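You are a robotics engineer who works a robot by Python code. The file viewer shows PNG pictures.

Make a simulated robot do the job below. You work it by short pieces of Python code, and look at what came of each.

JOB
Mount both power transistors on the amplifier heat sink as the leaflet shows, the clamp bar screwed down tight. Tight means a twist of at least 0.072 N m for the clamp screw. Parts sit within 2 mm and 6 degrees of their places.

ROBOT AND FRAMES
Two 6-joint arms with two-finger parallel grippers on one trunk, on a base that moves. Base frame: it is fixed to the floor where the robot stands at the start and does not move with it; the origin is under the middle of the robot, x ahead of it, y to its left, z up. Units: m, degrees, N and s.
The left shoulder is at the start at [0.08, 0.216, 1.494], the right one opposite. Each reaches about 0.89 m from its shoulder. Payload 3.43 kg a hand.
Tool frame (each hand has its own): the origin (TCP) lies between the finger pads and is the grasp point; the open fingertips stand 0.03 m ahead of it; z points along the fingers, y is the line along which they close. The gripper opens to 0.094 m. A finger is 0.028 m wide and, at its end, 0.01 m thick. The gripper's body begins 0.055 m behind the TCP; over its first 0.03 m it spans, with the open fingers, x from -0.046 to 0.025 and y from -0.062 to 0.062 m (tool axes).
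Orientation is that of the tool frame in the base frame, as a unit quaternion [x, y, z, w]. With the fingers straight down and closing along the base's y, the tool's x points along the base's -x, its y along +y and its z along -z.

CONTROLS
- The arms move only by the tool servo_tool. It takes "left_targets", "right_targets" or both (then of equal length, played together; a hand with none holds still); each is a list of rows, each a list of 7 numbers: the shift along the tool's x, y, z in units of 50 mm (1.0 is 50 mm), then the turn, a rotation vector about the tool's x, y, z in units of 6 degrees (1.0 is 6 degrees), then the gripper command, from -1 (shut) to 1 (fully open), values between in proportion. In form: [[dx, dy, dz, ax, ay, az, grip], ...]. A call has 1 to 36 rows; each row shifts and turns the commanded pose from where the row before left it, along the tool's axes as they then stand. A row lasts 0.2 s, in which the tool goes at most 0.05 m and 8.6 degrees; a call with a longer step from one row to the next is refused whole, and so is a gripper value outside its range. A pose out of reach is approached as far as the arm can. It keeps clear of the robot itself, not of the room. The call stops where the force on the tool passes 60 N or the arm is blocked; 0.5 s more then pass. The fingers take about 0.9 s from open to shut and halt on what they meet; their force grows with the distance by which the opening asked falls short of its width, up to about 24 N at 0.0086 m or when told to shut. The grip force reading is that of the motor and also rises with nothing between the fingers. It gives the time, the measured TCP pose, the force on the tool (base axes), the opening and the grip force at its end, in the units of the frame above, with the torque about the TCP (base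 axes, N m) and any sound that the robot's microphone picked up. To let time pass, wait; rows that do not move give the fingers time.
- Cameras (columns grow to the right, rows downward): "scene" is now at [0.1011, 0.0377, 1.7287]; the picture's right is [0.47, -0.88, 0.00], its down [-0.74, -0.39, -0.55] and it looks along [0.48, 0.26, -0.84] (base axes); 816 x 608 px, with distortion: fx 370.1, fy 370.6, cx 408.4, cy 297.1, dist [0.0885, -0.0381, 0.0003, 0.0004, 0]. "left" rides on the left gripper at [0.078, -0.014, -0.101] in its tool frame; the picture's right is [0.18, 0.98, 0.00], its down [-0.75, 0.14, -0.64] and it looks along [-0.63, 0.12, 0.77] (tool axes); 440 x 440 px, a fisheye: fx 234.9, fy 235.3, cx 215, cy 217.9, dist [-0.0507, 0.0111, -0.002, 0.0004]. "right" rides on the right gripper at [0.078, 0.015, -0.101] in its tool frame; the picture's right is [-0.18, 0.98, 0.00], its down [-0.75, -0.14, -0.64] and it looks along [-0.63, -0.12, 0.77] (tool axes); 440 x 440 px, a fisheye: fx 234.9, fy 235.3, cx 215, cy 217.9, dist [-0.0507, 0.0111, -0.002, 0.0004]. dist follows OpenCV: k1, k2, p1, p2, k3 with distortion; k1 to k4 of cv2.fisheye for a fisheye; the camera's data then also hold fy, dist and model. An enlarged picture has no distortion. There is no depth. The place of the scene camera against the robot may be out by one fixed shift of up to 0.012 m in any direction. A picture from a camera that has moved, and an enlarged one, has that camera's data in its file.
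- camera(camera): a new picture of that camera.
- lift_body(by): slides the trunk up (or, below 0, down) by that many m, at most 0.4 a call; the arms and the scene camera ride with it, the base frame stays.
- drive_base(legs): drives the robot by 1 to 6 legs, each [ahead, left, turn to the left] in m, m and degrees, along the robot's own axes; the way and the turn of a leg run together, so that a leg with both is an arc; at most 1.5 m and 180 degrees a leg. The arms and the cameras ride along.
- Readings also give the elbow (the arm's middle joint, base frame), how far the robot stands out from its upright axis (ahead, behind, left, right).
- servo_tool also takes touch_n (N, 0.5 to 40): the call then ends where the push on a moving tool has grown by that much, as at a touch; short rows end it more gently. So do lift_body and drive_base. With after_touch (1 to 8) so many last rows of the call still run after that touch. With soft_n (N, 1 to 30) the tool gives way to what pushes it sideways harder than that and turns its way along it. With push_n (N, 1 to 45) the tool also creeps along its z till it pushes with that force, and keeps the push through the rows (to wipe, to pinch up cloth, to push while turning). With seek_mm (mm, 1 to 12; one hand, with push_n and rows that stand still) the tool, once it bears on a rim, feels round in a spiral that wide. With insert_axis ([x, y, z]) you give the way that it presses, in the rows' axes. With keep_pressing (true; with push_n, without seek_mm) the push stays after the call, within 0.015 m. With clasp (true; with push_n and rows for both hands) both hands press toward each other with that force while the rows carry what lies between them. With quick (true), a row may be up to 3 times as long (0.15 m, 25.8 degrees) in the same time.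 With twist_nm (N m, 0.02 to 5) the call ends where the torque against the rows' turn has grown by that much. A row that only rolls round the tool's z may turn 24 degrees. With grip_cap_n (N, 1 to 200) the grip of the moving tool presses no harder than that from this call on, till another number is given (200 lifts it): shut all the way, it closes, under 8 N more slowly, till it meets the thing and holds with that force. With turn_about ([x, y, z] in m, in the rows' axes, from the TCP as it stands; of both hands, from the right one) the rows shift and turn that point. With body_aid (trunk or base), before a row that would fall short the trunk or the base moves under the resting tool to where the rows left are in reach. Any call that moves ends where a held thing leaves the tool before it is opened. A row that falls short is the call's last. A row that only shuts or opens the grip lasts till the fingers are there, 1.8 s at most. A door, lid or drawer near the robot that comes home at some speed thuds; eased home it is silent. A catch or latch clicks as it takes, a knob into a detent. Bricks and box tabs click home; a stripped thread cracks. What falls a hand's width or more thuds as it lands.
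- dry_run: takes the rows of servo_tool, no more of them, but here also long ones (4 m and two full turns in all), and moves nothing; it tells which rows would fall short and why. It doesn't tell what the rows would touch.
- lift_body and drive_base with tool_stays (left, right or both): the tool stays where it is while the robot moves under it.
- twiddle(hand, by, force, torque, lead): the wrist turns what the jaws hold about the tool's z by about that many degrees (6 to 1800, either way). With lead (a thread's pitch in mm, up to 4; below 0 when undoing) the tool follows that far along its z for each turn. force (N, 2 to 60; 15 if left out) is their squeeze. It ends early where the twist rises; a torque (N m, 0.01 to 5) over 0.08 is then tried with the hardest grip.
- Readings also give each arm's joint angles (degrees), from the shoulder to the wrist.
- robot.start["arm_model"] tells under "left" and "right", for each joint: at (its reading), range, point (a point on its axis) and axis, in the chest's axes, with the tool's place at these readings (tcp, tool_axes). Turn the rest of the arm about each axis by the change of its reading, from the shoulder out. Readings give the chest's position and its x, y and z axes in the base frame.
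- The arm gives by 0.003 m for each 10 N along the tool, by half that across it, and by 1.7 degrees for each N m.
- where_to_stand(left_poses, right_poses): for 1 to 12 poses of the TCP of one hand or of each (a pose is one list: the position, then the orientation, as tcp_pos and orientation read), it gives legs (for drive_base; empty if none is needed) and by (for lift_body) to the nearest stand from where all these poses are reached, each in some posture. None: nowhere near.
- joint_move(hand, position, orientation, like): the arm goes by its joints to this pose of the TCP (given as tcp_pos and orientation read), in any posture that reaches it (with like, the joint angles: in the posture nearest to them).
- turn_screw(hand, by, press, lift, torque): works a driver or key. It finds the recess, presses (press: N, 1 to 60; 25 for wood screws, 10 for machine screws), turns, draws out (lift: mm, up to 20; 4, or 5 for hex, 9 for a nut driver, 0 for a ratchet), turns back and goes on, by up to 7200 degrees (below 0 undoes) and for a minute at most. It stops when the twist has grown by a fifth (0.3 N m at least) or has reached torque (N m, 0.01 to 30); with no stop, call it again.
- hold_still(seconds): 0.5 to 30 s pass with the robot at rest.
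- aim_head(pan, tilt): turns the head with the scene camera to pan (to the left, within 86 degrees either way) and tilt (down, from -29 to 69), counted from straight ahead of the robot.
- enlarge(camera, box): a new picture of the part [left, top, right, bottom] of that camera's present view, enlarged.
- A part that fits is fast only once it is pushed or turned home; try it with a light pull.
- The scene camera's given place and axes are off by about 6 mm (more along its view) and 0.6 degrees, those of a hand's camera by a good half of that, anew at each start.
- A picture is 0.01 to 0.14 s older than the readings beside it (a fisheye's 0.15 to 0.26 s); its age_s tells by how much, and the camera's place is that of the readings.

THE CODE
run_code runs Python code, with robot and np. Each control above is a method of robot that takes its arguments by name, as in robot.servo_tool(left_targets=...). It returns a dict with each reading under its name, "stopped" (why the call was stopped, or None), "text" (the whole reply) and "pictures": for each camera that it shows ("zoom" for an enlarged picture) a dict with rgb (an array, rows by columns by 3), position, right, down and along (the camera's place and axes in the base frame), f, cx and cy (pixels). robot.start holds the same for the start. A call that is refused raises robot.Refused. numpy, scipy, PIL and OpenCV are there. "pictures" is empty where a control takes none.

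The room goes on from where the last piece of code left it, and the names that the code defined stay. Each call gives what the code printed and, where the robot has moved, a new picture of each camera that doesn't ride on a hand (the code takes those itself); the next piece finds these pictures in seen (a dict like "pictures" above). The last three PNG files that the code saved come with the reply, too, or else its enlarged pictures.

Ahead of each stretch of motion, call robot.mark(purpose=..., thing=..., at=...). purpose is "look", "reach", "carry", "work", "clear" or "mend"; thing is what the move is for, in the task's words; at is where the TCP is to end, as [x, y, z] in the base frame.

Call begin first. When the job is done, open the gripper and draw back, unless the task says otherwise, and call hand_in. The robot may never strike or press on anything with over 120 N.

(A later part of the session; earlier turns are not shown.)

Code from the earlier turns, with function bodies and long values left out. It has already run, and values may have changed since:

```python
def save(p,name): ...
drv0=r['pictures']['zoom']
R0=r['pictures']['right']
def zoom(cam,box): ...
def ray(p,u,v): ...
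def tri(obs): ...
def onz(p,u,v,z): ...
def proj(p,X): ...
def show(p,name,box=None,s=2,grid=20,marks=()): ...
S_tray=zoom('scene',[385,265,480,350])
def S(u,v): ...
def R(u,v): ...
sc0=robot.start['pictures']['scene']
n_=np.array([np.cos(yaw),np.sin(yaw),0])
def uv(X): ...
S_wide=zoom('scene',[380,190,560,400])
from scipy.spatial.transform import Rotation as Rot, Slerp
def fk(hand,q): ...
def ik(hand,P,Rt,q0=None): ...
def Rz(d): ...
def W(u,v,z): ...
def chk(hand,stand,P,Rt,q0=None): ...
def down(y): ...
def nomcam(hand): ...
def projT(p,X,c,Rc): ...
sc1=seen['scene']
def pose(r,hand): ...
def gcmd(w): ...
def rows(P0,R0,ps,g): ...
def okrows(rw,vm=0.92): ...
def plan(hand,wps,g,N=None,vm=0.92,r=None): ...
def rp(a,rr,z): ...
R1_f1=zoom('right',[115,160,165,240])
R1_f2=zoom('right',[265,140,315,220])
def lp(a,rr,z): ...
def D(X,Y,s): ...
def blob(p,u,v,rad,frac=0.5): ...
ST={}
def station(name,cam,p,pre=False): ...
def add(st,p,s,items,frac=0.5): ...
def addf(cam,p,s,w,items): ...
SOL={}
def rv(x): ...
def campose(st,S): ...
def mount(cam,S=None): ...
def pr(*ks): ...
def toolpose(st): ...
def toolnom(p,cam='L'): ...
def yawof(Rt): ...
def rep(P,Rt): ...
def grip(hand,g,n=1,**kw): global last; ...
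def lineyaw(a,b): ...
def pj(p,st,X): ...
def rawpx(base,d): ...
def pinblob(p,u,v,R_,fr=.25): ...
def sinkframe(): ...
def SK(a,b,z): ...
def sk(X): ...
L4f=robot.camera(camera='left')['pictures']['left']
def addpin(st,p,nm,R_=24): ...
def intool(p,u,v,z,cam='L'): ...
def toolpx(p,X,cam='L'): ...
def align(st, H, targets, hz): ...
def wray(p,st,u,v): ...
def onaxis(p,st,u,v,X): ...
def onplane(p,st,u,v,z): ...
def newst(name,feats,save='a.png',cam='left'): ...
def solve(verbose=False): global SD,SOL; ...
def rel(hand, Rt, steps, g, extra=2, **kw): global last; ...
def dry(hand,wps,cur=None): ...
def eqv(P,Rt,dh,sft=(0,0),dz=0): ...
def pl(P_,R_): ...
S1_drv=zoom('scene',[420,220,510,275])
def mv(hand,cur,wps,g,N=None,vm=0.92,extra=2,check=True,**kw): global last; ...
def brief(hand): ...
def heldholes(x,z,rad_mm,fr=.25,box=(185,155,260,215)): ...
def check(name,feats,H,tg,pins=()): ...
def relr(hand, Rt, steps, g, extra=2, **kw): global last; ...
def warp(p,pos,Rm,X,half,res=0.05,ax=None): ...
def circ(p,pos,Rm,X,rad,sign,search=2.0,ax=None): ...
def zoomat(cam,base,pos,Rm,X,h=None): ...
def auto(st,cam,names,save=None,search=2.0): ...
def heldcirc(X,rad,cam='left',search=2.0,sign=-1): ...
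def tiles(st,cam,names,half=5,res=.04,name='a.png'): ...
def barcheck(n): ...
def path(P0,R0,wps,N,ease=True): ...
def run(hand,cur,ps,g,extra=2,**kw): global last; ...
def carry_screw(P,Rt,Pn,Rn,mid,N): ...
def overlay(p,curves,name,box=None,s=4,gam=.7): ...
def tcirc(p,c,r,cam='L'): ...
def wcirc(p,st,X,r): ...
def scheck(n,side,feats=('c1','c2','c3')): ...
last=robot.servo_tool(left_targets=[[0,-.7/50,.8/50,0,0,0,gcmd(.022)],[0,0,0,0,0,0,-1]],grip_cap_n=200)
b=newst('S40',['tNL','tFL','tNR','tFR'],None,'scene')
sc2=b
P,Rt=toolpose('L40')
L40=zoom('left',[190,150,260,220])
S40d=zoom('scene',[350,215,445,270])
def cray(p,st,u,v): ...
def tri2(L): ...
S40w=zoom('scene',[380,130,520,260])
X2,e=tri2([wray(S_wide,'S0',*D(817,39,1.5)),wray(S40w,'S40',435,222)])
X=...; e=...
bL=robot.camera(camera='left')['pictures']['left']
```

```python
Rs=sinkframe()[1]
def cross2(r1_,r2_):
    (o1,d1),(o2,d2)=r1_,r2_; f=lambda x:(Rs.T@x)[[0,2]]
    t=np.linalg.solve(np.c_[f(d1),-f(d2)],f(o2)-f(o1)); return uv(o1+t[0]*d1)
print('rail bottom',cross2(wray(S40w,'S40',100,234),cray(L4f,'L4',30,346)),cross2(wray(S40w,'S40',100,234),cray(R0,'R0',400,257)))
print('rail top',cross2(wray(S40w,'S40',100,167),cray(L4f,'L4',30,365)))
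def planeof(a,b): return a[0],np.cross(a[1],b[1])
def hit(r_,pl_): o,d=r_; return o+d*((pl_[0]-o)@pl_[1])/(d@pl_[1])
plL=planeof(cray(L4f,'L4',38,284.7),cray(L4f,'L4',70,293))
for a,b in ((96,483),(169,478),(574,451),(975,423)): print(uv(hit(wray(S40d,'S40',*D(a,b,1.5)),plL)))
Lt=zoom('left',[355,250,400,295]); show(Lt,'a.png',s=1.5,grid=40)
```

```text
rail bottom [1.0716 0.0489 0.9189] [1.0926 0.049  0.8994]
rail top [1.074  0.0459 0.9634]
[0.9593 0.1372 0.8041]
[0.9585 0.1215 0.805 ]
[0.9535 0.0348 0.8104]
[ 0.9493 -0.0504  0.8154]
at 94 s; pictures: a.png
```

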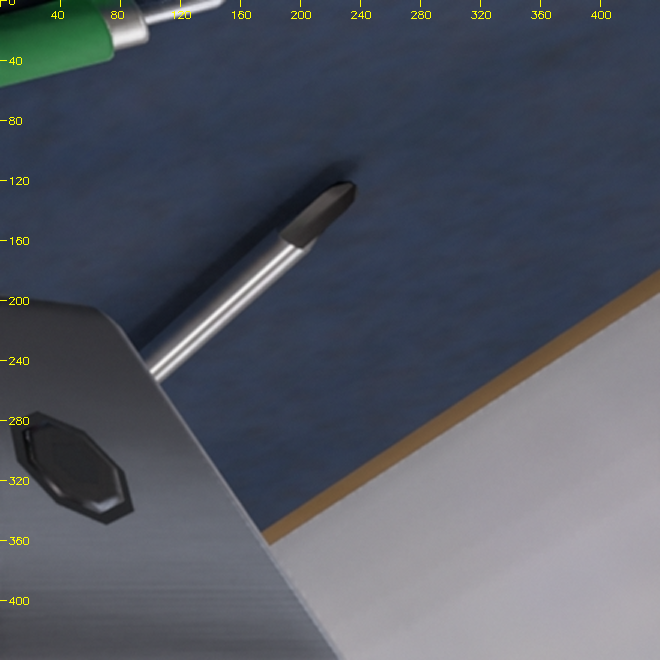

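```python
Xt,e=tri2([wray(S40d,'S40',*D(96,483,1.5)),wray(S1_drv,'S1',*D(83,403,1.5)),wray(Lt,'L40',*D(353,186,1.5))]); print(uv(Xt),e)
Xb,e=tri2([wray(S40d,'S40',*D(169,478,1.5)),wray(S1_drv,'S1',*D(162,408,1.5)),wray(Lt,'L40',*D(294,240,1.5))]); print(uv(Xb),e)
plS=planeof(wray(Lt,'L40',*D(294,240,1.5)),wray(Lt,'L40',*D(152,376,1.5)))
for a,b in ((169,478),(574,451),(975,423)): print(uv(hit(wray(S40d,'S40',*D(a,b,1.5)),plS)))
print('table via tray corner',uv(onaxis(S_tray,'S0',*D(940,900,1.5),onplane(S_tray,'S0',*D(941,886,1.5),SOL['tNR'][2]-.0002))),SOL['tNR'][2])
Gd=W(.9525,.0215,.8125)
hovR=Gd+[0,0,.112]; RnR=down(-93)
PR,RR=pose(last,'right'); PL,RL=toolpose('L40')
wR=[(W(.83,-.29,.945),down(-99)),(W(.92,-.08,.935),down(-95)),(hovR,RnR)]
N=17
rR=rows(PR,RR,path(PR,RR,wR,N),gcmd(.056))
waitL=W(.735,.275,.948)
psL=path(PL,RL,[(PL+[0,0,.016],RL),(PL+W(.02,.004,.04),RL),(waitL,down(-90))],6); psL+= [psL[-1]]*(N-6)
rL=rows(PL,RL,psL,[gcmd(.024)]*2+[gcmd(.062)]*(N-2)); print(okrows(rR),okrows(rL))
print(robot.dry_run(left_targets=rL,right_targets=rR)['text'])
STAND=(float(uv(np.array([.1866,.1043,0]))[0]),float(uv(np.array([.1866,.1043,0]))[1]),17.45); print(STAND)
for cz,P_ in ((1.375,hovR),(1.335,Gd+[0,0,.02]),(1.32,Gd+[0,0,.02])): print(chk('right',STAND+(cz,),P_,RnR))
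print(chk('left',STAND+(1.375,),waitL,down(-90)))
```

```text
[0.9568 0.1368 0.807 ] [np.float64(0.2), np.float64(0.7), np.float64(0.6)]
[0.9562 0.121  0.808 ] [np.float64(0.2), np.float64(0.5), np.float64(0.5)]
[0.9553 0.1211 0.809 ]
[0.9465 0.0349 0.8194]
[ 0.9385 -0.0488  0.829 ]
table via tray corner [ 0.5698 -0.0472  0.7992] 0.8074285390265065
True True
every row is in reach
(0.20768640519369122, 0.05063997529345665, 17.45)
(array([  3.2506,  51.7086,   0.    ,  35.8829,  -0.0044, -87.6077,
       107.1965]), np.float64(4.8451618177022865e-12))
(array([  3.2512,  58.4156,   0.    ,  12.467 ,  -0.0054, -69.313 ,
       107.1984]), np.float64(0.0315735477520701))
(array([  3.2509,  59.7502,   0.    ,  12.4692,  -0.0055, -72.1715,
       107.1989]), np.float64(0.0012682867142458432))
(array([ -18.0229,   28.5824,    0.    ,   82.2216,    0.01  , -110.8132,
        -89.4235]), np.float64(7.155672104635703e-08))
at 94 s; pictures: scene
```

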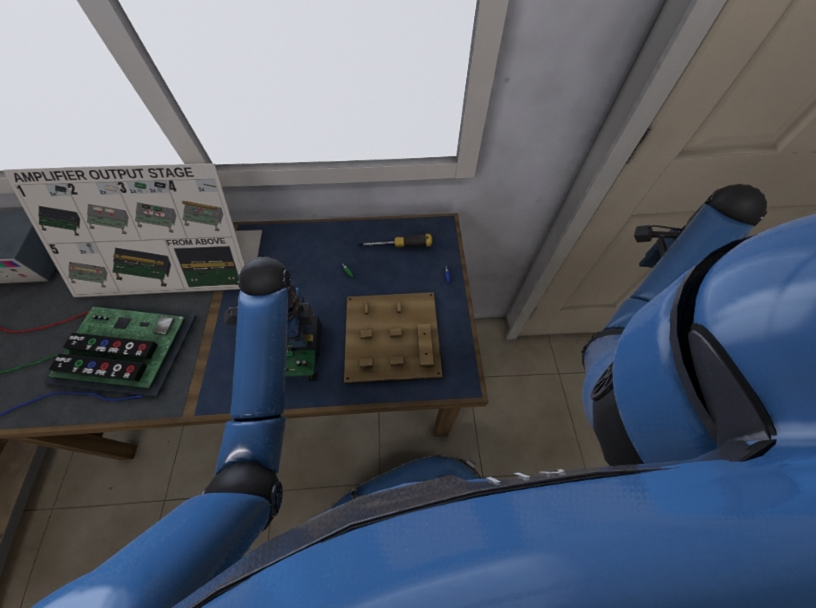

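```python
Gd=W(.950,.0215,.815); hovR=W(.950,.0215,.955)
wR=[(W(.82,-.29,.945),down(-99)),(W(.915,-.08,.955),down(-95)),(hovR,RnR)]
rR=rows(PR,RR,path(PR,RR,wR,N),gcmd(.056))
waitL=W(.785,.255,.98)
psL=path(PL,RL,[(PL+[0,0,.016],RL),(PL+W(.03,.0,.045),RL),(waitL,down(-90))],8); psL+= [psL[-1]]*(N-8)
rL=rows(PL,RL,psL,[gcmd(.024)]*2+[gcmd(.062)]*(N-2)); print(okrows(rR),okrows(rL))
t=robot.dry_run(left_targets=rL,right_targets=rR)['text']; print(t,chk('left',STAND+(1.375,),waitL,down(-90)),chk('right',STAND+(1.295,),Gd+[0,0,.018],RnR))
if 'short' not in t:
    robot.mark(purpose='reach',thing='screwdriver',at=hovR.tolist())
    z=lambda rw:rw+[[0,0,0,0,0,0,rw[-1][6]]]*2
    last=robot.servo_tool(left_targets=z(rL),right_targets=z(rR)); brief('left'); brief('right')
    b=robot.camera(camera='right')['pictures']['right']; station('R2','R',b); R2=b; show(b,'a.png',s=2,grid=40)
    S41=zoom('scene',[228,315,325,372]); show(S41,'b.png',s=1.5,grid=0)
```

```text
True True
every row is in reach (array([ -19.9949,   38.4874,    0.    ,   70.8618,    0.0103, -109.358 ,
        -87.4517]), np.float64(1.2824168339851943e-11)) (array([  3.1941,  51.5491,   0.    ,  34.1051,  -0.0045, -85.6704,
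       107.2533]), np.float64(2.9226503122491693e-11))
t 97.6 stopped None uvz [783.9 255.8 981.6] yaw -90.06 tilt(u,v) [-0.02 -0.16] F [-0.1, -0.3, 0.7] M [0.02, 0.02, 0.01] w 0.0623 gf 0.0 q [-19.7, 38.3, 0.0, 71.4, 0.2, -109.7, -87.7]
t 97.6 stopped None uvz [949.   20.9 954.6] yaw -93.16 tilt(u,v) [-0.12 -0.23] F [0.1, -0.4, 0.6] M [0.05, 0.03, 0.02] w 0.0558 gf 0.1 q [3.0, 49.7, 0.0, 45.3, -0.2, -95.1, 107.7]
at 98 s; pictures: scene, a.png, b.png
```

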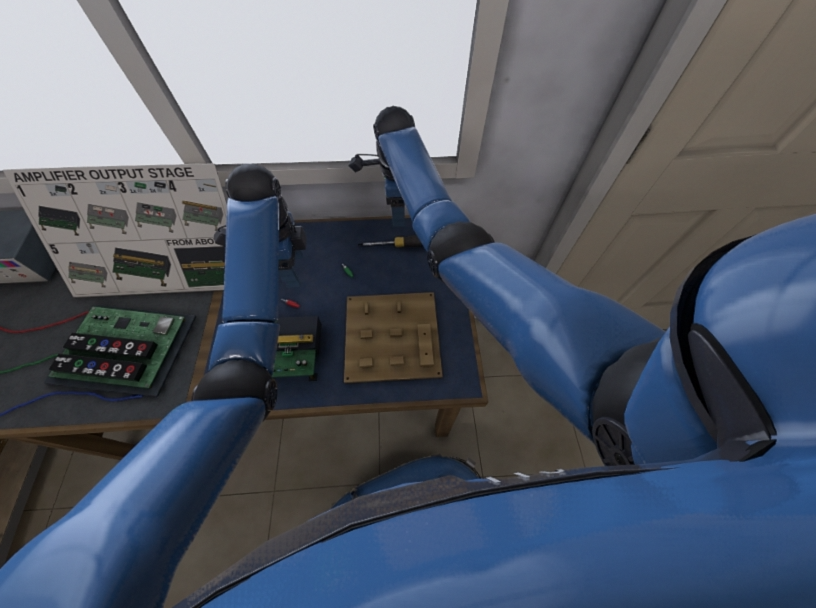

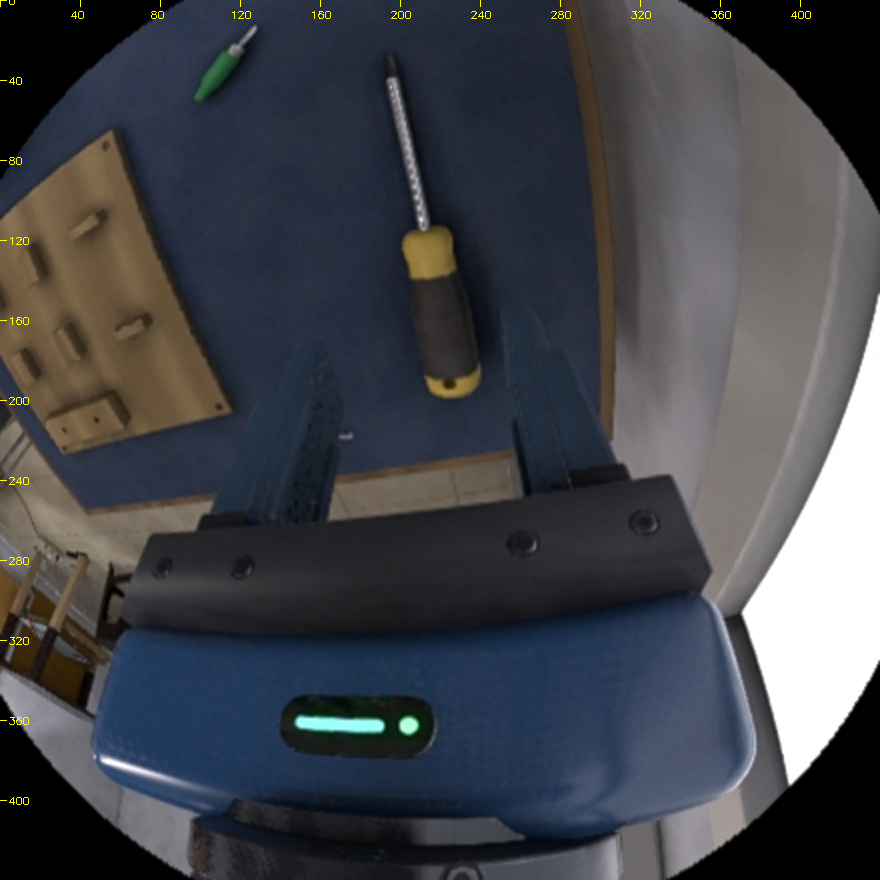

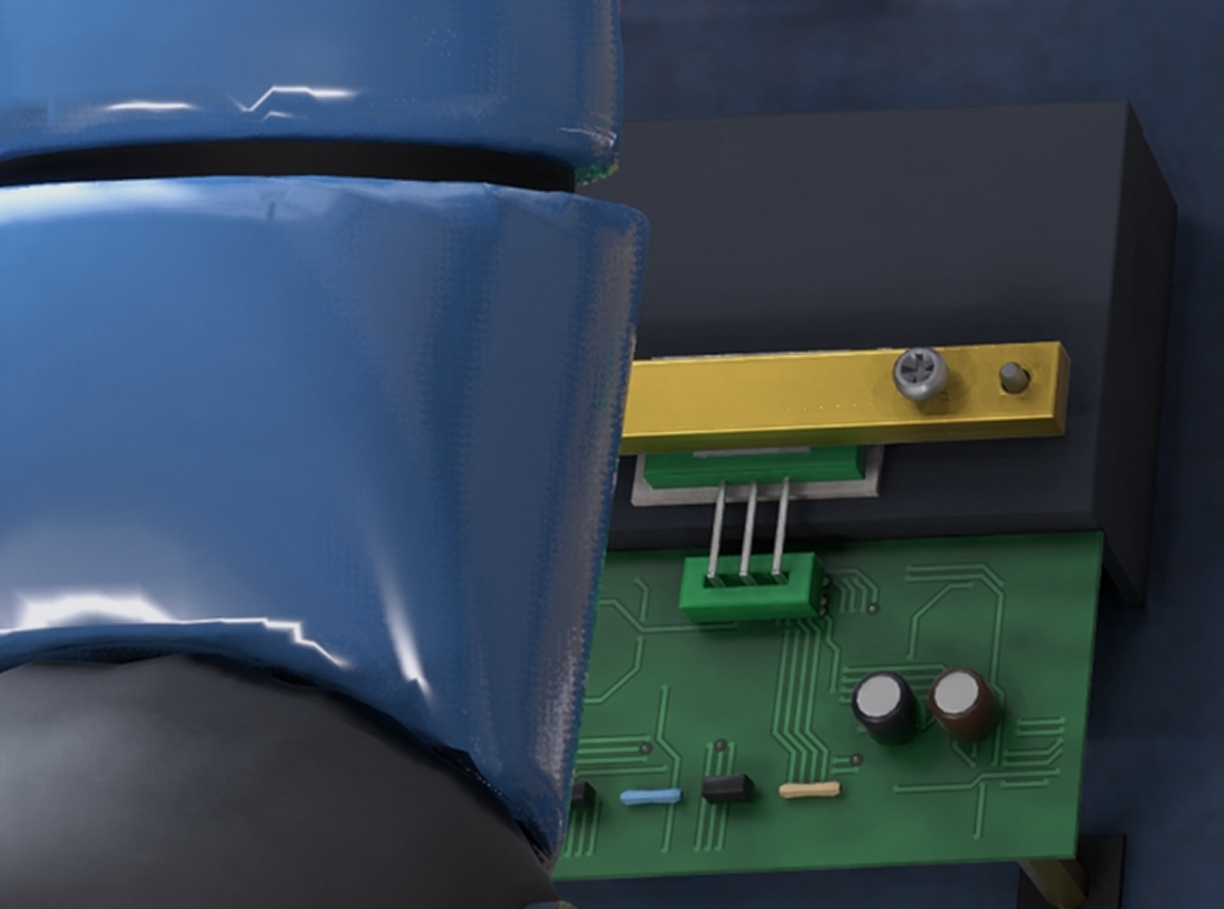

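```python
auto('R2','right',['tFL','tFR','tNR'],None,search=3)
R2a=zoom('right',[165,15,255,130]); R2b=zoom('right',[150,105,280,225])
show(R2a,'a.png',s=2,grid=40); show(R2b,'b.png',s=2,grid=40)
im=np.hstack([(255*(x['rgb']/255.)**.6).astype(np.uint8) for x in (R1_f1,R1_f2)]); show(im,'c.png',s=1.5,grid=40)
```

```text
at 98 s; pictures: a.png, b.png, c.png
```

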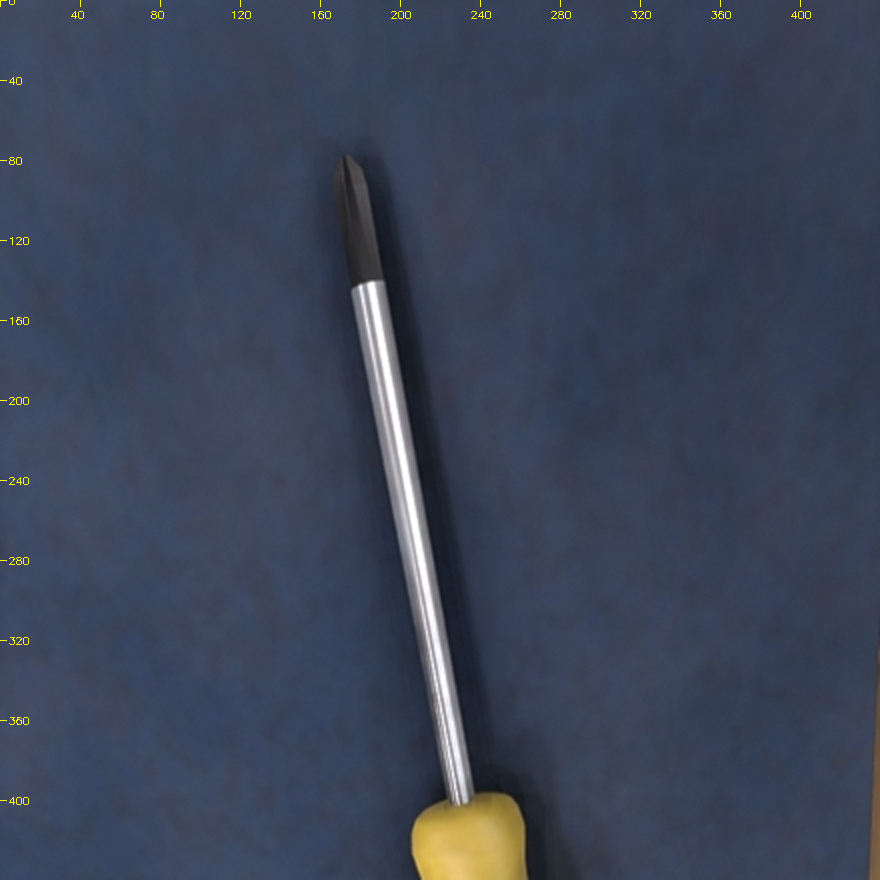

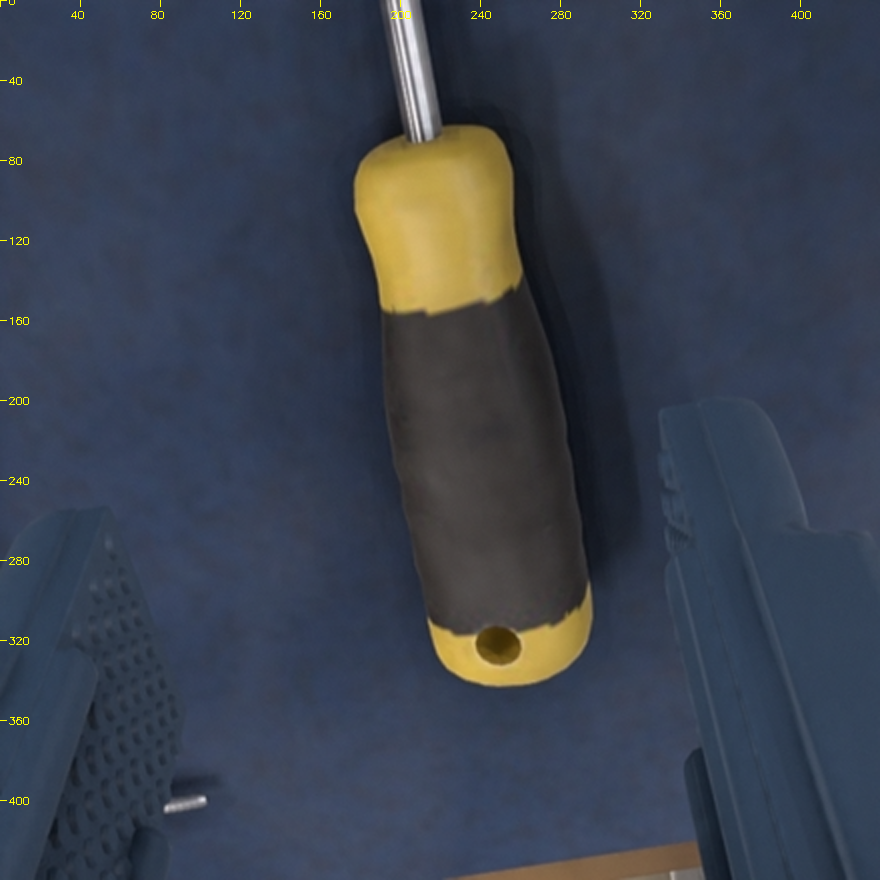

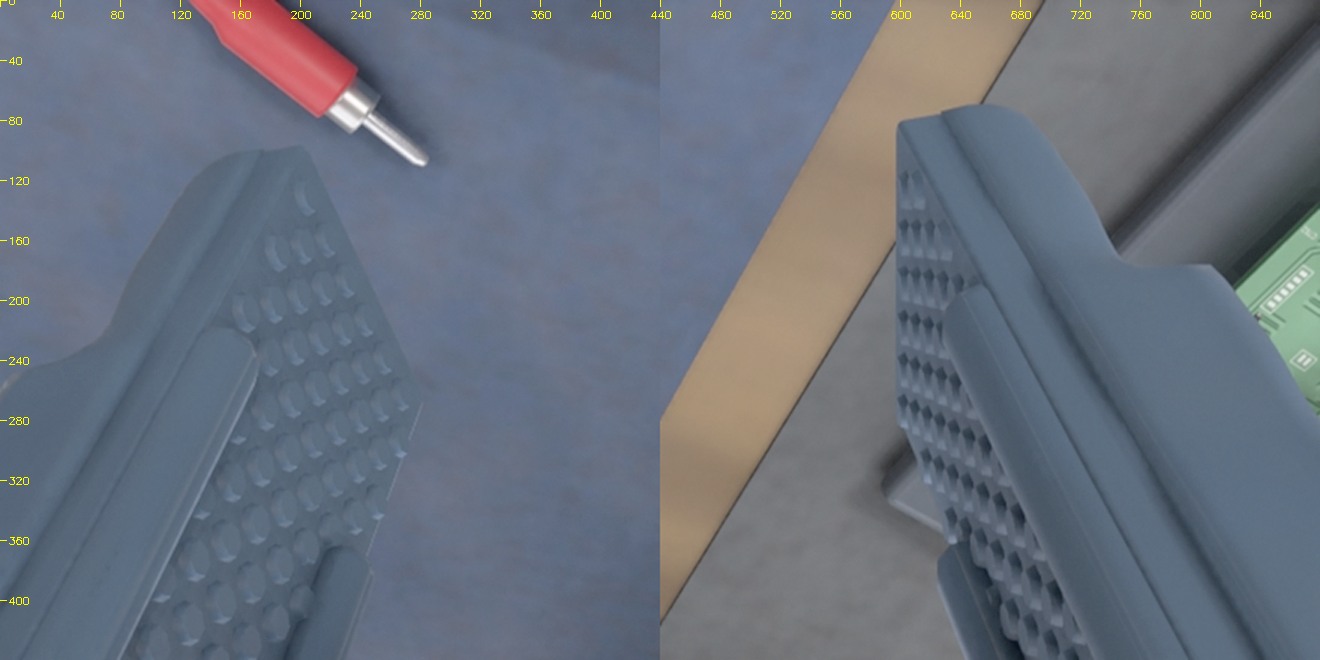

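```python
addf('R',R1_f1,1.5,.0939,[(1,-1,303,146),(-1,-1,423,401)]); addf('R',R1_f2,1.5,.0939,[(1,1,898-660,123)])
addf('R',R2b,2,.0558,[(1,-1,109,506),(-1,-1,186,712),(1,1,659,411)])
add('R2',R2a,2,[('dtip',346,155),('dblk',368,283)]); add('R2',R2b,2,[('dhole',498,645)])
add('S40',S40d,1.5,[('dtip',96,483),('dblk',169,478),('dhole',991,388)]); add('S1',S1_drv,1.5,[('dtip',83,403),('dblk',162,408),('dhole',1058,459)]); add('L40',Lt,1.5,[('dtip',353,186),('dblk',294,240)])
solve(); pr('dtip','dblk','dhole'); print(SOL['camR'][:3]*1000,np.degrees(SOL['camR'][3:]),SOL['stR2'][:3]*1000)
plR=planeof(wray(R2a,'R2',*D(368,283,2)),wray(R2a,'R2',*D(460,795,2)))
AX=[hit(wray(S40d,'S40',*D(a,b,1.5)),plR) for a,b in ((96,483),(169,478),(574,451),(975,423),(1057,419))]
for X in AX: print((uv(X)*1000).round(1))
dax=AX[0]-AX[3]; dax/=np.linalg.norm(dax); print(uv(dax),np.linalg.norm(AX[0]-AX[4]),np.linalg.norm(AX[0]-AX[2])); print(rep(*toolpose('R2')))
```

```text
rms 0.44 bad []
dtip [958.2 136.8 804.8] +- [0.5 0.3 0.8]
dblk [957.3 121.  806. ] +- [0.5 0.3 0.8]
dhole [945.5 -52.7 831. ] +- [0.5 0.4 0.7]
[ 3.8557  0.9693 -0.8727] [-0.2399  0.0171 -0.009 ] [0.1848 0.5847 0.3404]
[958.3 136.9 804.9]
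[957.4 121.3 805.9]
[952.6  34.7 811.1]
[947.9 -50.3 816.7]
[946.9 -67.6 817.3]
[ 0.0555  0.9965 -0.063 ] 0.20519968843090308 0.1025280803452349
uvz [948.2  20.9 953.8] yaw -93.30 tilt(u,v) [-0.12 -0.2 ]
at 98 s; pictures: none, as the robot has not moved
```

```python
DR0=dict(tip=AX[0].copy(),ax=dax.copy())
Gd=AX[0]-dax*.1162; xg=dax; yg=np.cross([0,0,-1.],xg); yg/=np.linalg.norm(yg); zg=np.cross(xg,yg); Rg=np.c_[xg,yg,zg]; Pg=Gd-zg*.0213; print(rep(Pg,Rg),np.linalg.det(Rg))
robot.mark(purpose='reach',thing='screwdriver',at=Pg.tolist())
last=robot.lift_body(by=-0.08); brief('right'); brief('left')
PR,RR=toolpose('R2'); PR=PR+[0,0,last['chest position'][2]-1.3748]; print(last['chest position'],rep(PR,RR))
mv('right',(PR,RR),[(Pg-zg*.015,Rg),(Pg,Rg)],gcmd(.046),N=5,touch_n=6)
b=robot.camera(camera='right')['pictures']['right']; station('R3','R',b); show(b,'a.png',s=2,grid=40); print(rep(*toolnom(b,'R')))
R3a=zoom('right',[150,0,260,130]); show(R3a,'b.png',s=2,grid=40,marks=[pj(R3a,'R3',X)[0] for X in AX[:3]])
```

```text
uvz [951.9  22.5 833.5] yaw -93.19 tilt(u,v) [-0.2 -3.6] 1.0
t 99.1 stopped None uvz [948.8  22.4 874.4] yaw -93.16 tilt(u,v) [ 0.04 -0.25] F [-0.7, 0.9, -0.6] M [-0.02, -0.01, 0.02] w 0.0558 gf 0.1 q [3.0, 49.8, 0.0, 45.2, -0.2, -95.1, 107.7]
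t 99.1 stopped None uvz [783.9 256.7 900.8] yaw -90.06 tilt(u,v) [-0.02 -0.16] F [-0.1, -0.4, 1.0] M [0.01, -0.03, -0.01] w 0.0623 gf 0.0 q [-19.7, 38.4, 0.0, 71.4, 0.2, -109.7, -87.8]
[0.188, 0.1037, 1.2946] uvz [948.2  20.9 873.6] yaw -93.30 tilt(u,v) [-0.12 -0.2 ]
t 101.5 stopped None uvz [952.5  23.9 835.1] yaw -92.91 tilt(u,v) [-0.16 -3.5 ] F [-0.8, 0.0, -0.4] M [0.0, 0.0, -0.01] w 0.046 gf 0.1 q [1.9, 54.5, 0.0, 28.5, -3.3, -84.1, 108.7]
uvz [951.7  24.1 834. ] yaw -92.85 tilt(u,v) [-0.2  -3.48]
at 102 s; pictures: scene, a.png, b.png
```

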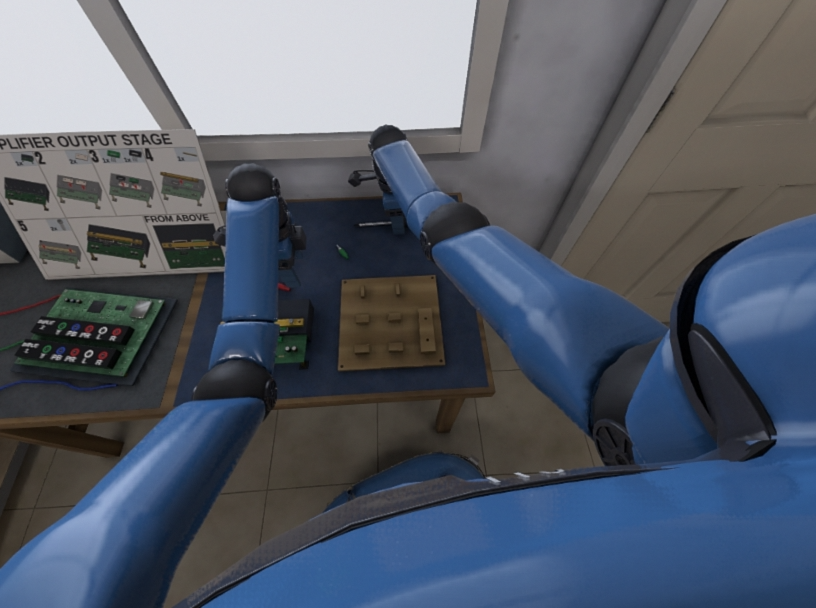

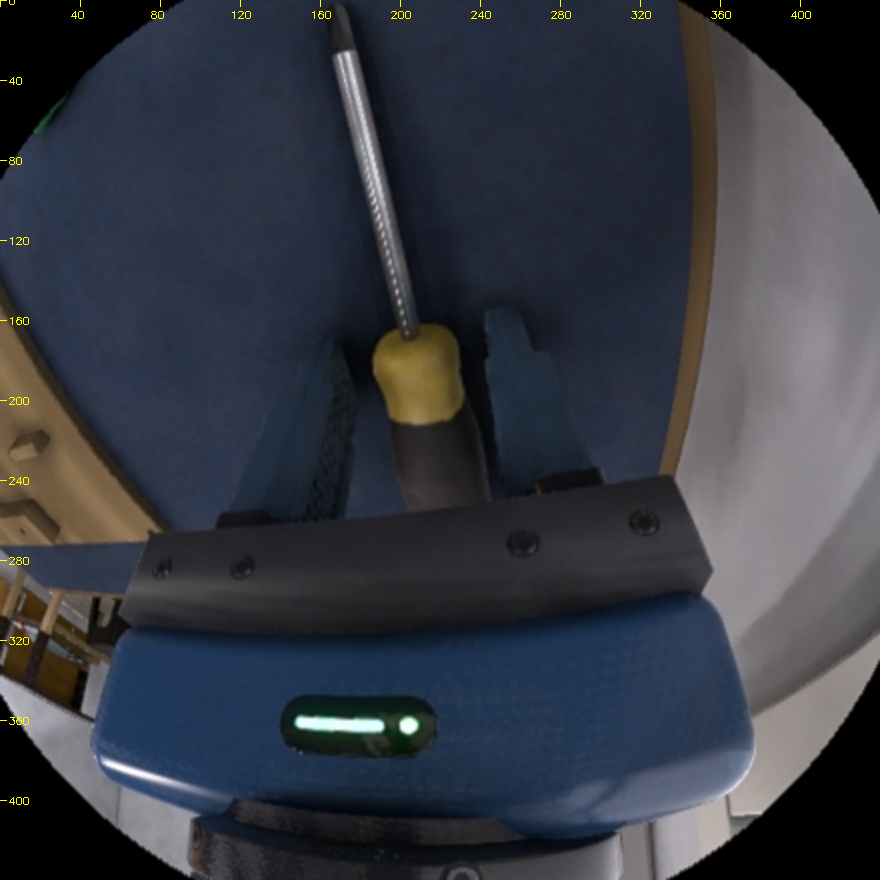

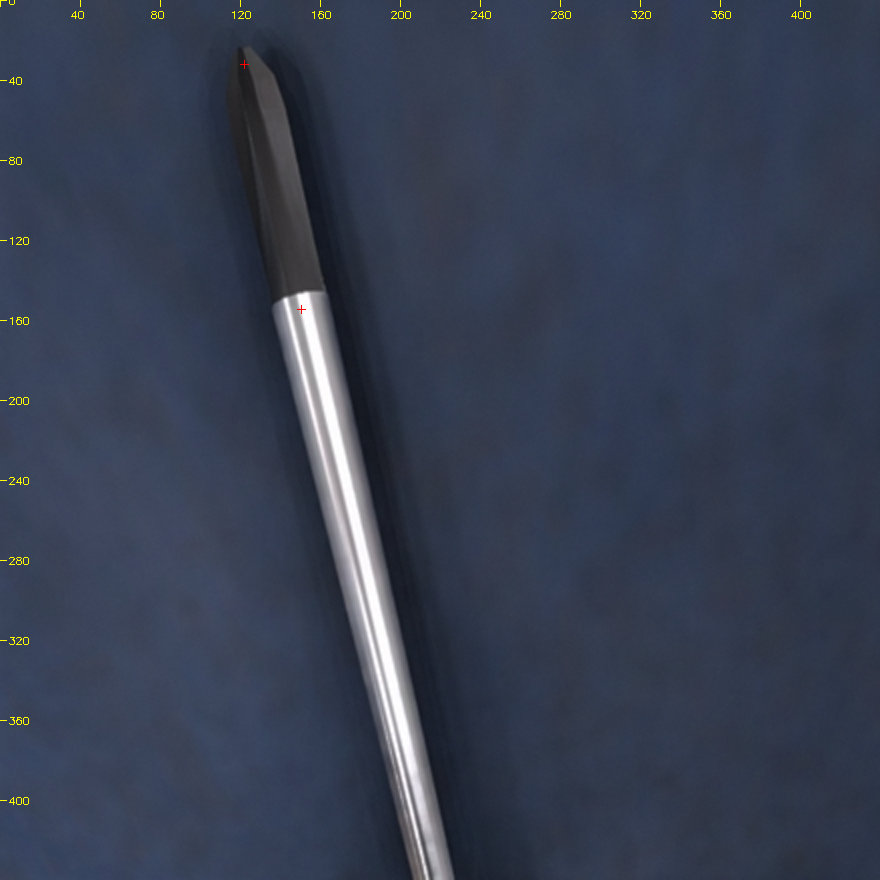

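```python
grip('right',-1,grip_cap_n=200)
PICK=pose(last,'right'); PICKcam=toolnom(robot.camera(camera='right')['pictures']['right'],'R')
R4a=zoom('right',[150,0,260,130])
if .022<last['right_gripper_width']<.031:
    robot.mark(purpose='carry',thing='screwdriver',at=(PICK[0]+[0,0,.208]).tolist())
    last=robot.lift_body(by=0.208); brief('right'); brief('left'); print(last['chest position'],last['trunk travel left (down, up)'])
    R5a=zoom('right',[150,0,260,130]); show(np.hstack([R4a['rgb'],R5a['rgb']]),'a.png',s=1.4,grid=40)
def hoR(dirdeg):
    z=W(np.cos(np.radians(dirdeg)),np.sin(np.radians(dirdeg)),0); x=np.array([0,0,-1.]); return np.c_[x,np.cross(z,x),z]
cz=last['chest position'][2]
for dd in (60,75,90):
  for (u_,v_,z_) in ((.76,.12,.99),(.74,.12,.98)):
    Rh=hoR(dd); Ph=W(u_,v_,z_)-Rh[:,2]*.0213
    print(dd,u_,[(np.round(q),round(e,3)) for q,e in [chk('right',STAND+(cz,),Ph,Rh,q0) for q0 in ([0,20,0,60,70,-70,60],[0,20,0,60,-70,70,-100])]],chk('left',STAND+(cz,),W(u_,v_,z_+.053),down(-90))[0].round(0))
```

```text
t 102.7 stopped None uvz [952.7  22.8 834.2] yaw -92.91 tilt(u,v) [-0.22 -3.41] F [0.3, 0.1, -0.1] M [-0.02, 0.0, -0.02] w 0.0265 gf 23.9 q [1.9, 54.4, 0.0, 28.7, -3.2, -84.2, 108.6]
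t 105.9 stopped None uvz [ 952.5   23.2 1041.3] yaw -92.91 tilt(u,v) [-0.22 -3.41] F [0.6, 0.6, -1.2] M [0.0, 0.02, 0.02] w 0.0265 gf 24.3 q [1.9, 54.2, 0.0, 29.2, -3.2, -84.6, 108.7]
t 105.9 stopped None uvz [ 784.7  256.7 1108.3] yaw -90.06 tilt(u,v) [-0.02 -0.16] F [-0.3, 0.4, 0.0] M [0.0, -0.02, 0.0] w 0.0623 gf 0.1 q [-19.7, 38.4, 0.0, 71.5, 0.2, -109.9, -87.8]
[0.1888, 0.1027, 1.5012] [-0.834, 0.006]
60 0.76 [(array([   7.,   -3.,    0.,   72.,  107.,  -53., -117.]), np.float64(0.0)), (array([  7.,  -3.,   0.,  72., -73.,  53.,  63.]), np.float64(0.0))] [ -34.   36.    0.   63.    0. -100.  -74.]
60 0.74 [(array([   6.,   -5.,    0.,   72.,  109.,  -53., -119.]), np.float64(0.0)), (array([  6.,  -5.,   0.,  72., -71.,  53.,  61.]), np.float64(0.0))] [ -35.   33.    0.   68.    0. -101.  -73.]
75 0.76 [(array([  12.,    6.,    0.,   62.,   98.,  -71., -114.]), np.float64(0.0)), (array([ 12.,   6.,   0.,  62., -82.,  71.,  66.]), np.float64(0.0))] [ -34.   36.    0.   63.    0. -100.  -74.]
75 0.74 [(array([  12.,    3.,    0.,   63.,   99.,  -71., -115.]), np.float64(0.0)), (array([ 12.,   3.,   0.,  63., -81.,  71.,  65.]), np.float64(0.0))] [ -35.   33.    0.   68.    0. -101.  -73.]
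90 0.76 [(array([  14.,   18.,    0.,   45.,   92.,  -87., -117.]), np.float64(0.0)), (array([ 14.,  18.,   0.,  45., -88.,  87.,  63.]), np.float64(0.0))] [ -34.   36.    0.   63.    0. -100.  -74.]
90 0.74 [(array([  14.,   15.,    0.,   47.,   92.,  -87., -118.]), np.float64(0.0)), (array([ 14.,  15.,   0.,  47., -88.,  87.,  62.]), np.float64(0.0))] [ -35.   33.    0.   68.    0. -101.  -73.]
at 106 s; pictures: scene, a.png
```

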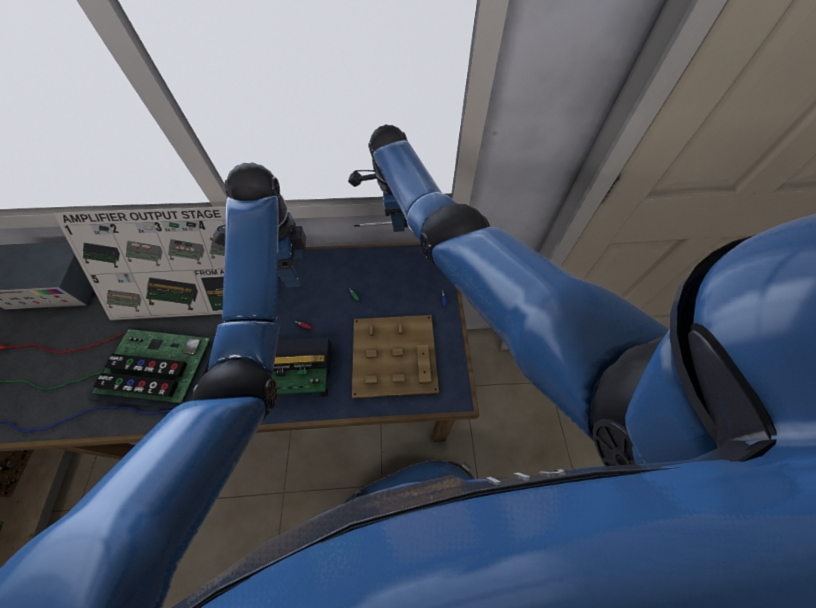

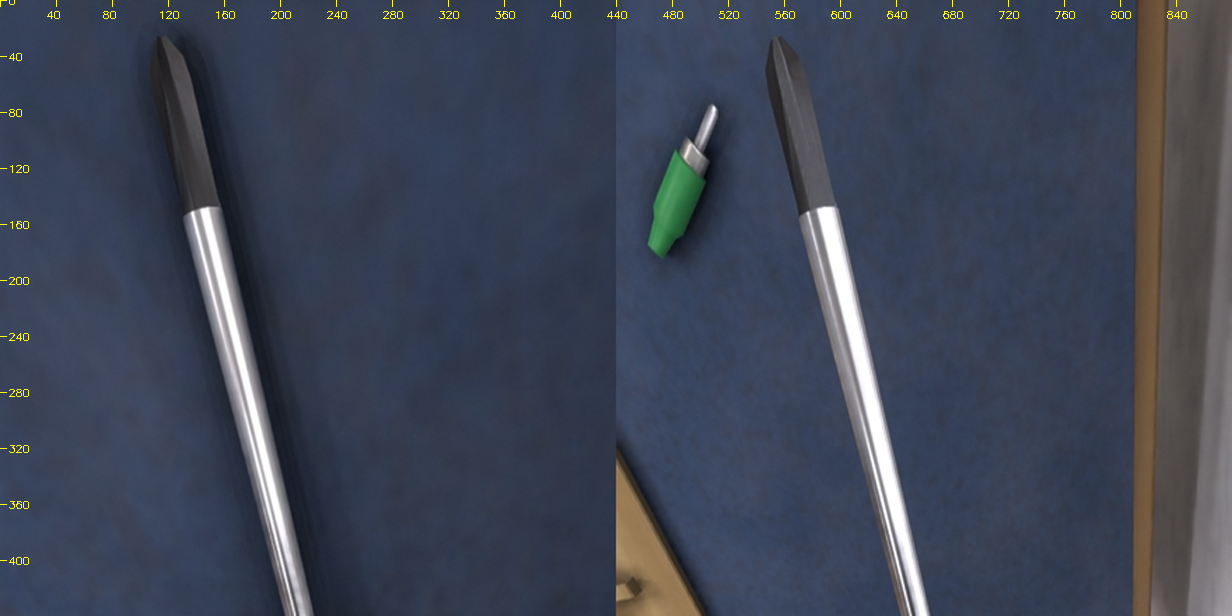

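```python
Rh=hoR(75); AXH=W(.76,.10,.99); Ph=AXH-Rh[:,2]*.0213
PR,RR=pose(last,'right'); PL,RL=pose(last,'left')
STAND=(float(uv(np.array([.1885,.103,0]))[0]),float(uv(np.array([.1885,.103,0]))[1]),17.45)
def handpts(P_,R_,hand,w=.06,drv=None):
    s=-1 if hand=='left' else 1
    pts=[([0,sy*(w/2+.008),z],.018) for sy in (-1,1) for z in (.015,-.01,-.04)]+[([x,y,z],.022) for x in (-.026,.005) for y in (-.05,-.017,.017,.05) for z in (-.075,-.105)]+[([0,0,z],.048) for z in (-.14,-.175,-.205)]+[([.088,s*.016,-.113],.032),([.05,s*.01,-.14],.015)]
    if drv=='x': pts+=[([x,0,.0213],.017 if x<.01 else .004) for x in np.arange(-.075,.117,.019)]
    return np.array([P_+R_@np.array(p) for p,_ in pts]),np.array([r for _,r in pts])
def armpts(hand,q,cz):
    _,_,pts=fk(hand,q); Rb=Rz(15.5+STAND[2]); c=W(STAND[0],STAND[1],cz); S_,E_,W_=[c+Rb@pts[i] for i in (1,3,5)]
    return np.array([S_+(E_-S_)*t for t in np.linspace(.2,1,6)]+[E_+(W_-E_)*t for t in np.linspace(.15,1,7)]),np.array([.06]*6+[.05]*7)
def mind(A,B): return (np.linalg.norm(A[0][:,None]-B[0][None],axis=2)-A[1][:,None]-B[1][None]).min()
cat=lambda a,b:(np.vstack([a[0],b[0]]),np.r_[a[1],b[1]])
sl=Slerp([0,1],Rot.from_matrix([RR,Rh])); print(np.degrees(Rot.from_matrix(Rh@RR.T).magnitude()),uv(Rot.from_matrix(Rh@RR.T).as_rotvec()))
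wR=[(W(.90,.0,1.035),sl(.25).as_matrix()),(W(.84,.0,1.02),sl(.5).as_matrix()),(W(.79,.03,1.0),sl(.75).as_matrix()),(Ph,Rh)]
psR=path(PR,RR,wR,23); q=np.array(last['right_joint angles']); LB=cat(handpts(PL,RL,'left'),armpts('left',last['left_joint angles'],cz))
for P_,R_ in psR:
    q,e=chk('right',STAND+(cz,),P_,R_,q); hp=handpts(P_,R_,'right',.027,'x'); RB=cat(hp,armpts('right',q,cz))
    print(q.round(0),round(e,3),'toL',round(mind(RB,LB),3),'zmin',round((RB[0][:,2]-RB[1]).min(),3),'umax',round((RB[0]@n_+RB[1]).max(),3))
rR=rows(PR,RR,psR,-1); print(okrows(rR),robot.dry_run(right_targets=rR)['text'])
```

```text
171.2429137104314 [-0.319  -2.0305  2.1698]
[  2.  51.   0.  35.  -4. -86. 108.] 0.0 toL 0.125 zmin 1.003 umax 1.021
[  2.  45.   0.  47.  -5. -88. 104.] 0.0 toL 0.113 zmin 1.003 umax 1.011
[  1.  38.   0.  60.  -7. -88.  98.] 0.0 toL 0.099 zmin 1.002 umax 0.995
[  1.  31.   0.  70.  -8. -86.  92.] 0.0 toL 0.091 zmin 1.0 umax 0.977
[  1.  25.   0.  78.  -9. -82.  86.] 0.0 toL 0.092 zmin 0.994 umax 0.962
[  1.  20.   0.  84.  -8. -77.  81.] 0.0 toL 0.102 zmin 0.988 umax 0.959
[  1.  15.   0.  89.  -8. -71.  74.] 0.0 toL 0.115 zmin 0.981 umax 0.956
[  2.  10.   0.  93.  -6. -64.  68.] 0.0 toL 0.13 zmin 0.973 umax 0.95
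[  2.   6.   0.  96.  -3. -57.  60.] 0.0 toL 0.148 zmin 0.964 umax 0.942
[  4.   2.   0.  98.   2. -49.  51.] 0.0 toL 0.165 zmin 0.954 umax 0.934
[  5.  -2.   0.  99.   9. -42.  39.] 0.0 toL 0.182 zmin 0.945 umax 0.924
[  6.  -4.   0.  98.  20. -35.  24.] 0.0 toL 0.192 zmin 0.935 umax 0.914
[  8.  -6.   0.  96.  35. -31.   4.] 0.0 toL 0.198 zmin 0.925 umax 0.903
[ 10.  -7.   0.  94.  53. -30. -19.] 0.0 toL 0.197 zmin 0.915 umax 0.891
[ 11.  -7.   0.  91.  70. -32. -41.] 0.0 toL 0.192 zmin 0.905 umax 0.878
[ 13.  -7.   0.  87.  82. -37. -59.] 0.0 toL 0.188 zmin 0.896 umax 0.864
[ 14.  -6.   0.  83.  89. -44. -73.] 0.0 toL 0.185 zmin 0.889 umax 0.85
[ 15.  -4.   0.  79.  94. -51. -83.] 0.0 toL 0.176 zmin 0.883 umax 0.835
[ 16.  -2.   0.  75.  96. -57. -92.] 0.0 toL 0.163 zmin 0.878 umax 0.82
[  16.    0.    0.   70.   97.  -64. -100.] 0.0 toL 0.152 zmin 0.875 umax 0.809
[  16.    3.    0.   66.   97.  -70. -108.] 0.0 toL 0.137 zmin 0.872 umax 0.805
[  15.    5.    0.   63.   97.  -73. -112.] 0.0 toL 0.128 zmin 0.871 umax 0.805
[  15.    6.    0.   62.   97.  -74. -113.] 0.0 toL 0.125 zmin 0.87 umax 0.805
False every row is in reach
at 106 s; pictures: scene
```

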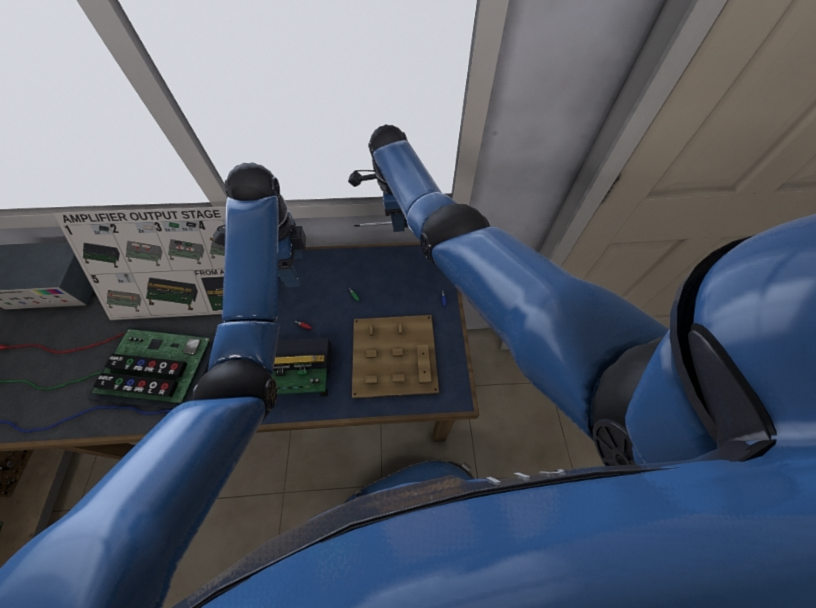

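```python
N=25; psR=path(PR,RR,wR,N); rR=rows(PR,RR,psR,-1)
preL=AXH+W(0,.055,.058)
psL=[(PL,RL)]*15+path(PL,RL,[(preL,down(-90))],10); rL=rows(PL,RL,psL,gcmd(.058))
t=robot.dry_run(left_targets=rL,right_targets=rR)['text']; print(t,okrows(rR),okrows(rL))
print(min(mind(handpts(*a,'right',.027,'x'),handpts(*b_,'left')) for a,b_ in zip(psR,psL)))
if 'short' not in t and okrows(rR):
    robot.mark(purpose='carry',thing='screwdriver',at=Ph.tolist())
    last=robot.servo_tool(left_targets=z(rL) if callable(z) else rL+[[0,0,0,0,0,0,rL[-1][6]]]*2,right_targets=rR+[[0,0,0,0,0,0,-1]]*2); brief('left'); brief('right')
    b=robot.camera(camera='left')['pictures']['left']; station('L42','L',b); show(b,'a.png',s=2,grid=40)
    b=robot.camera(camera='right')['pictures']['right']; station('R5','R',b); show(b,'b.png',s=2,grid=40)
```

```text
every row is in reach True True
0.02803730304837731
t 111.5 stopped None uvz [ 760.3  152.7 1050.6] yaw -90.06 tilt(u,v) [-0.02 -0.16] F [0.8, 0.9, 0.9] M [-0.03, 0.0, 0.01] w 0.0581 gf 0.1 q [-30.5, 34.7, 0.0, 67.4, 0.2, -102.1, -77.0]
t 111.5 stopped None uvz [754.6  79.9 991. ] yaw 75.02 tilt(u,v) [14.81 55.35] F [-0.4, 0.8, -0.5] M [0.0, 0.02, 0.03] w 0.0265 gf 24.2 q [15.1, 5.5, 0.0, 62.6, 96.8, -74.0, -112.9]
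at 111 s; pictures: scene, a.png, b.png
```

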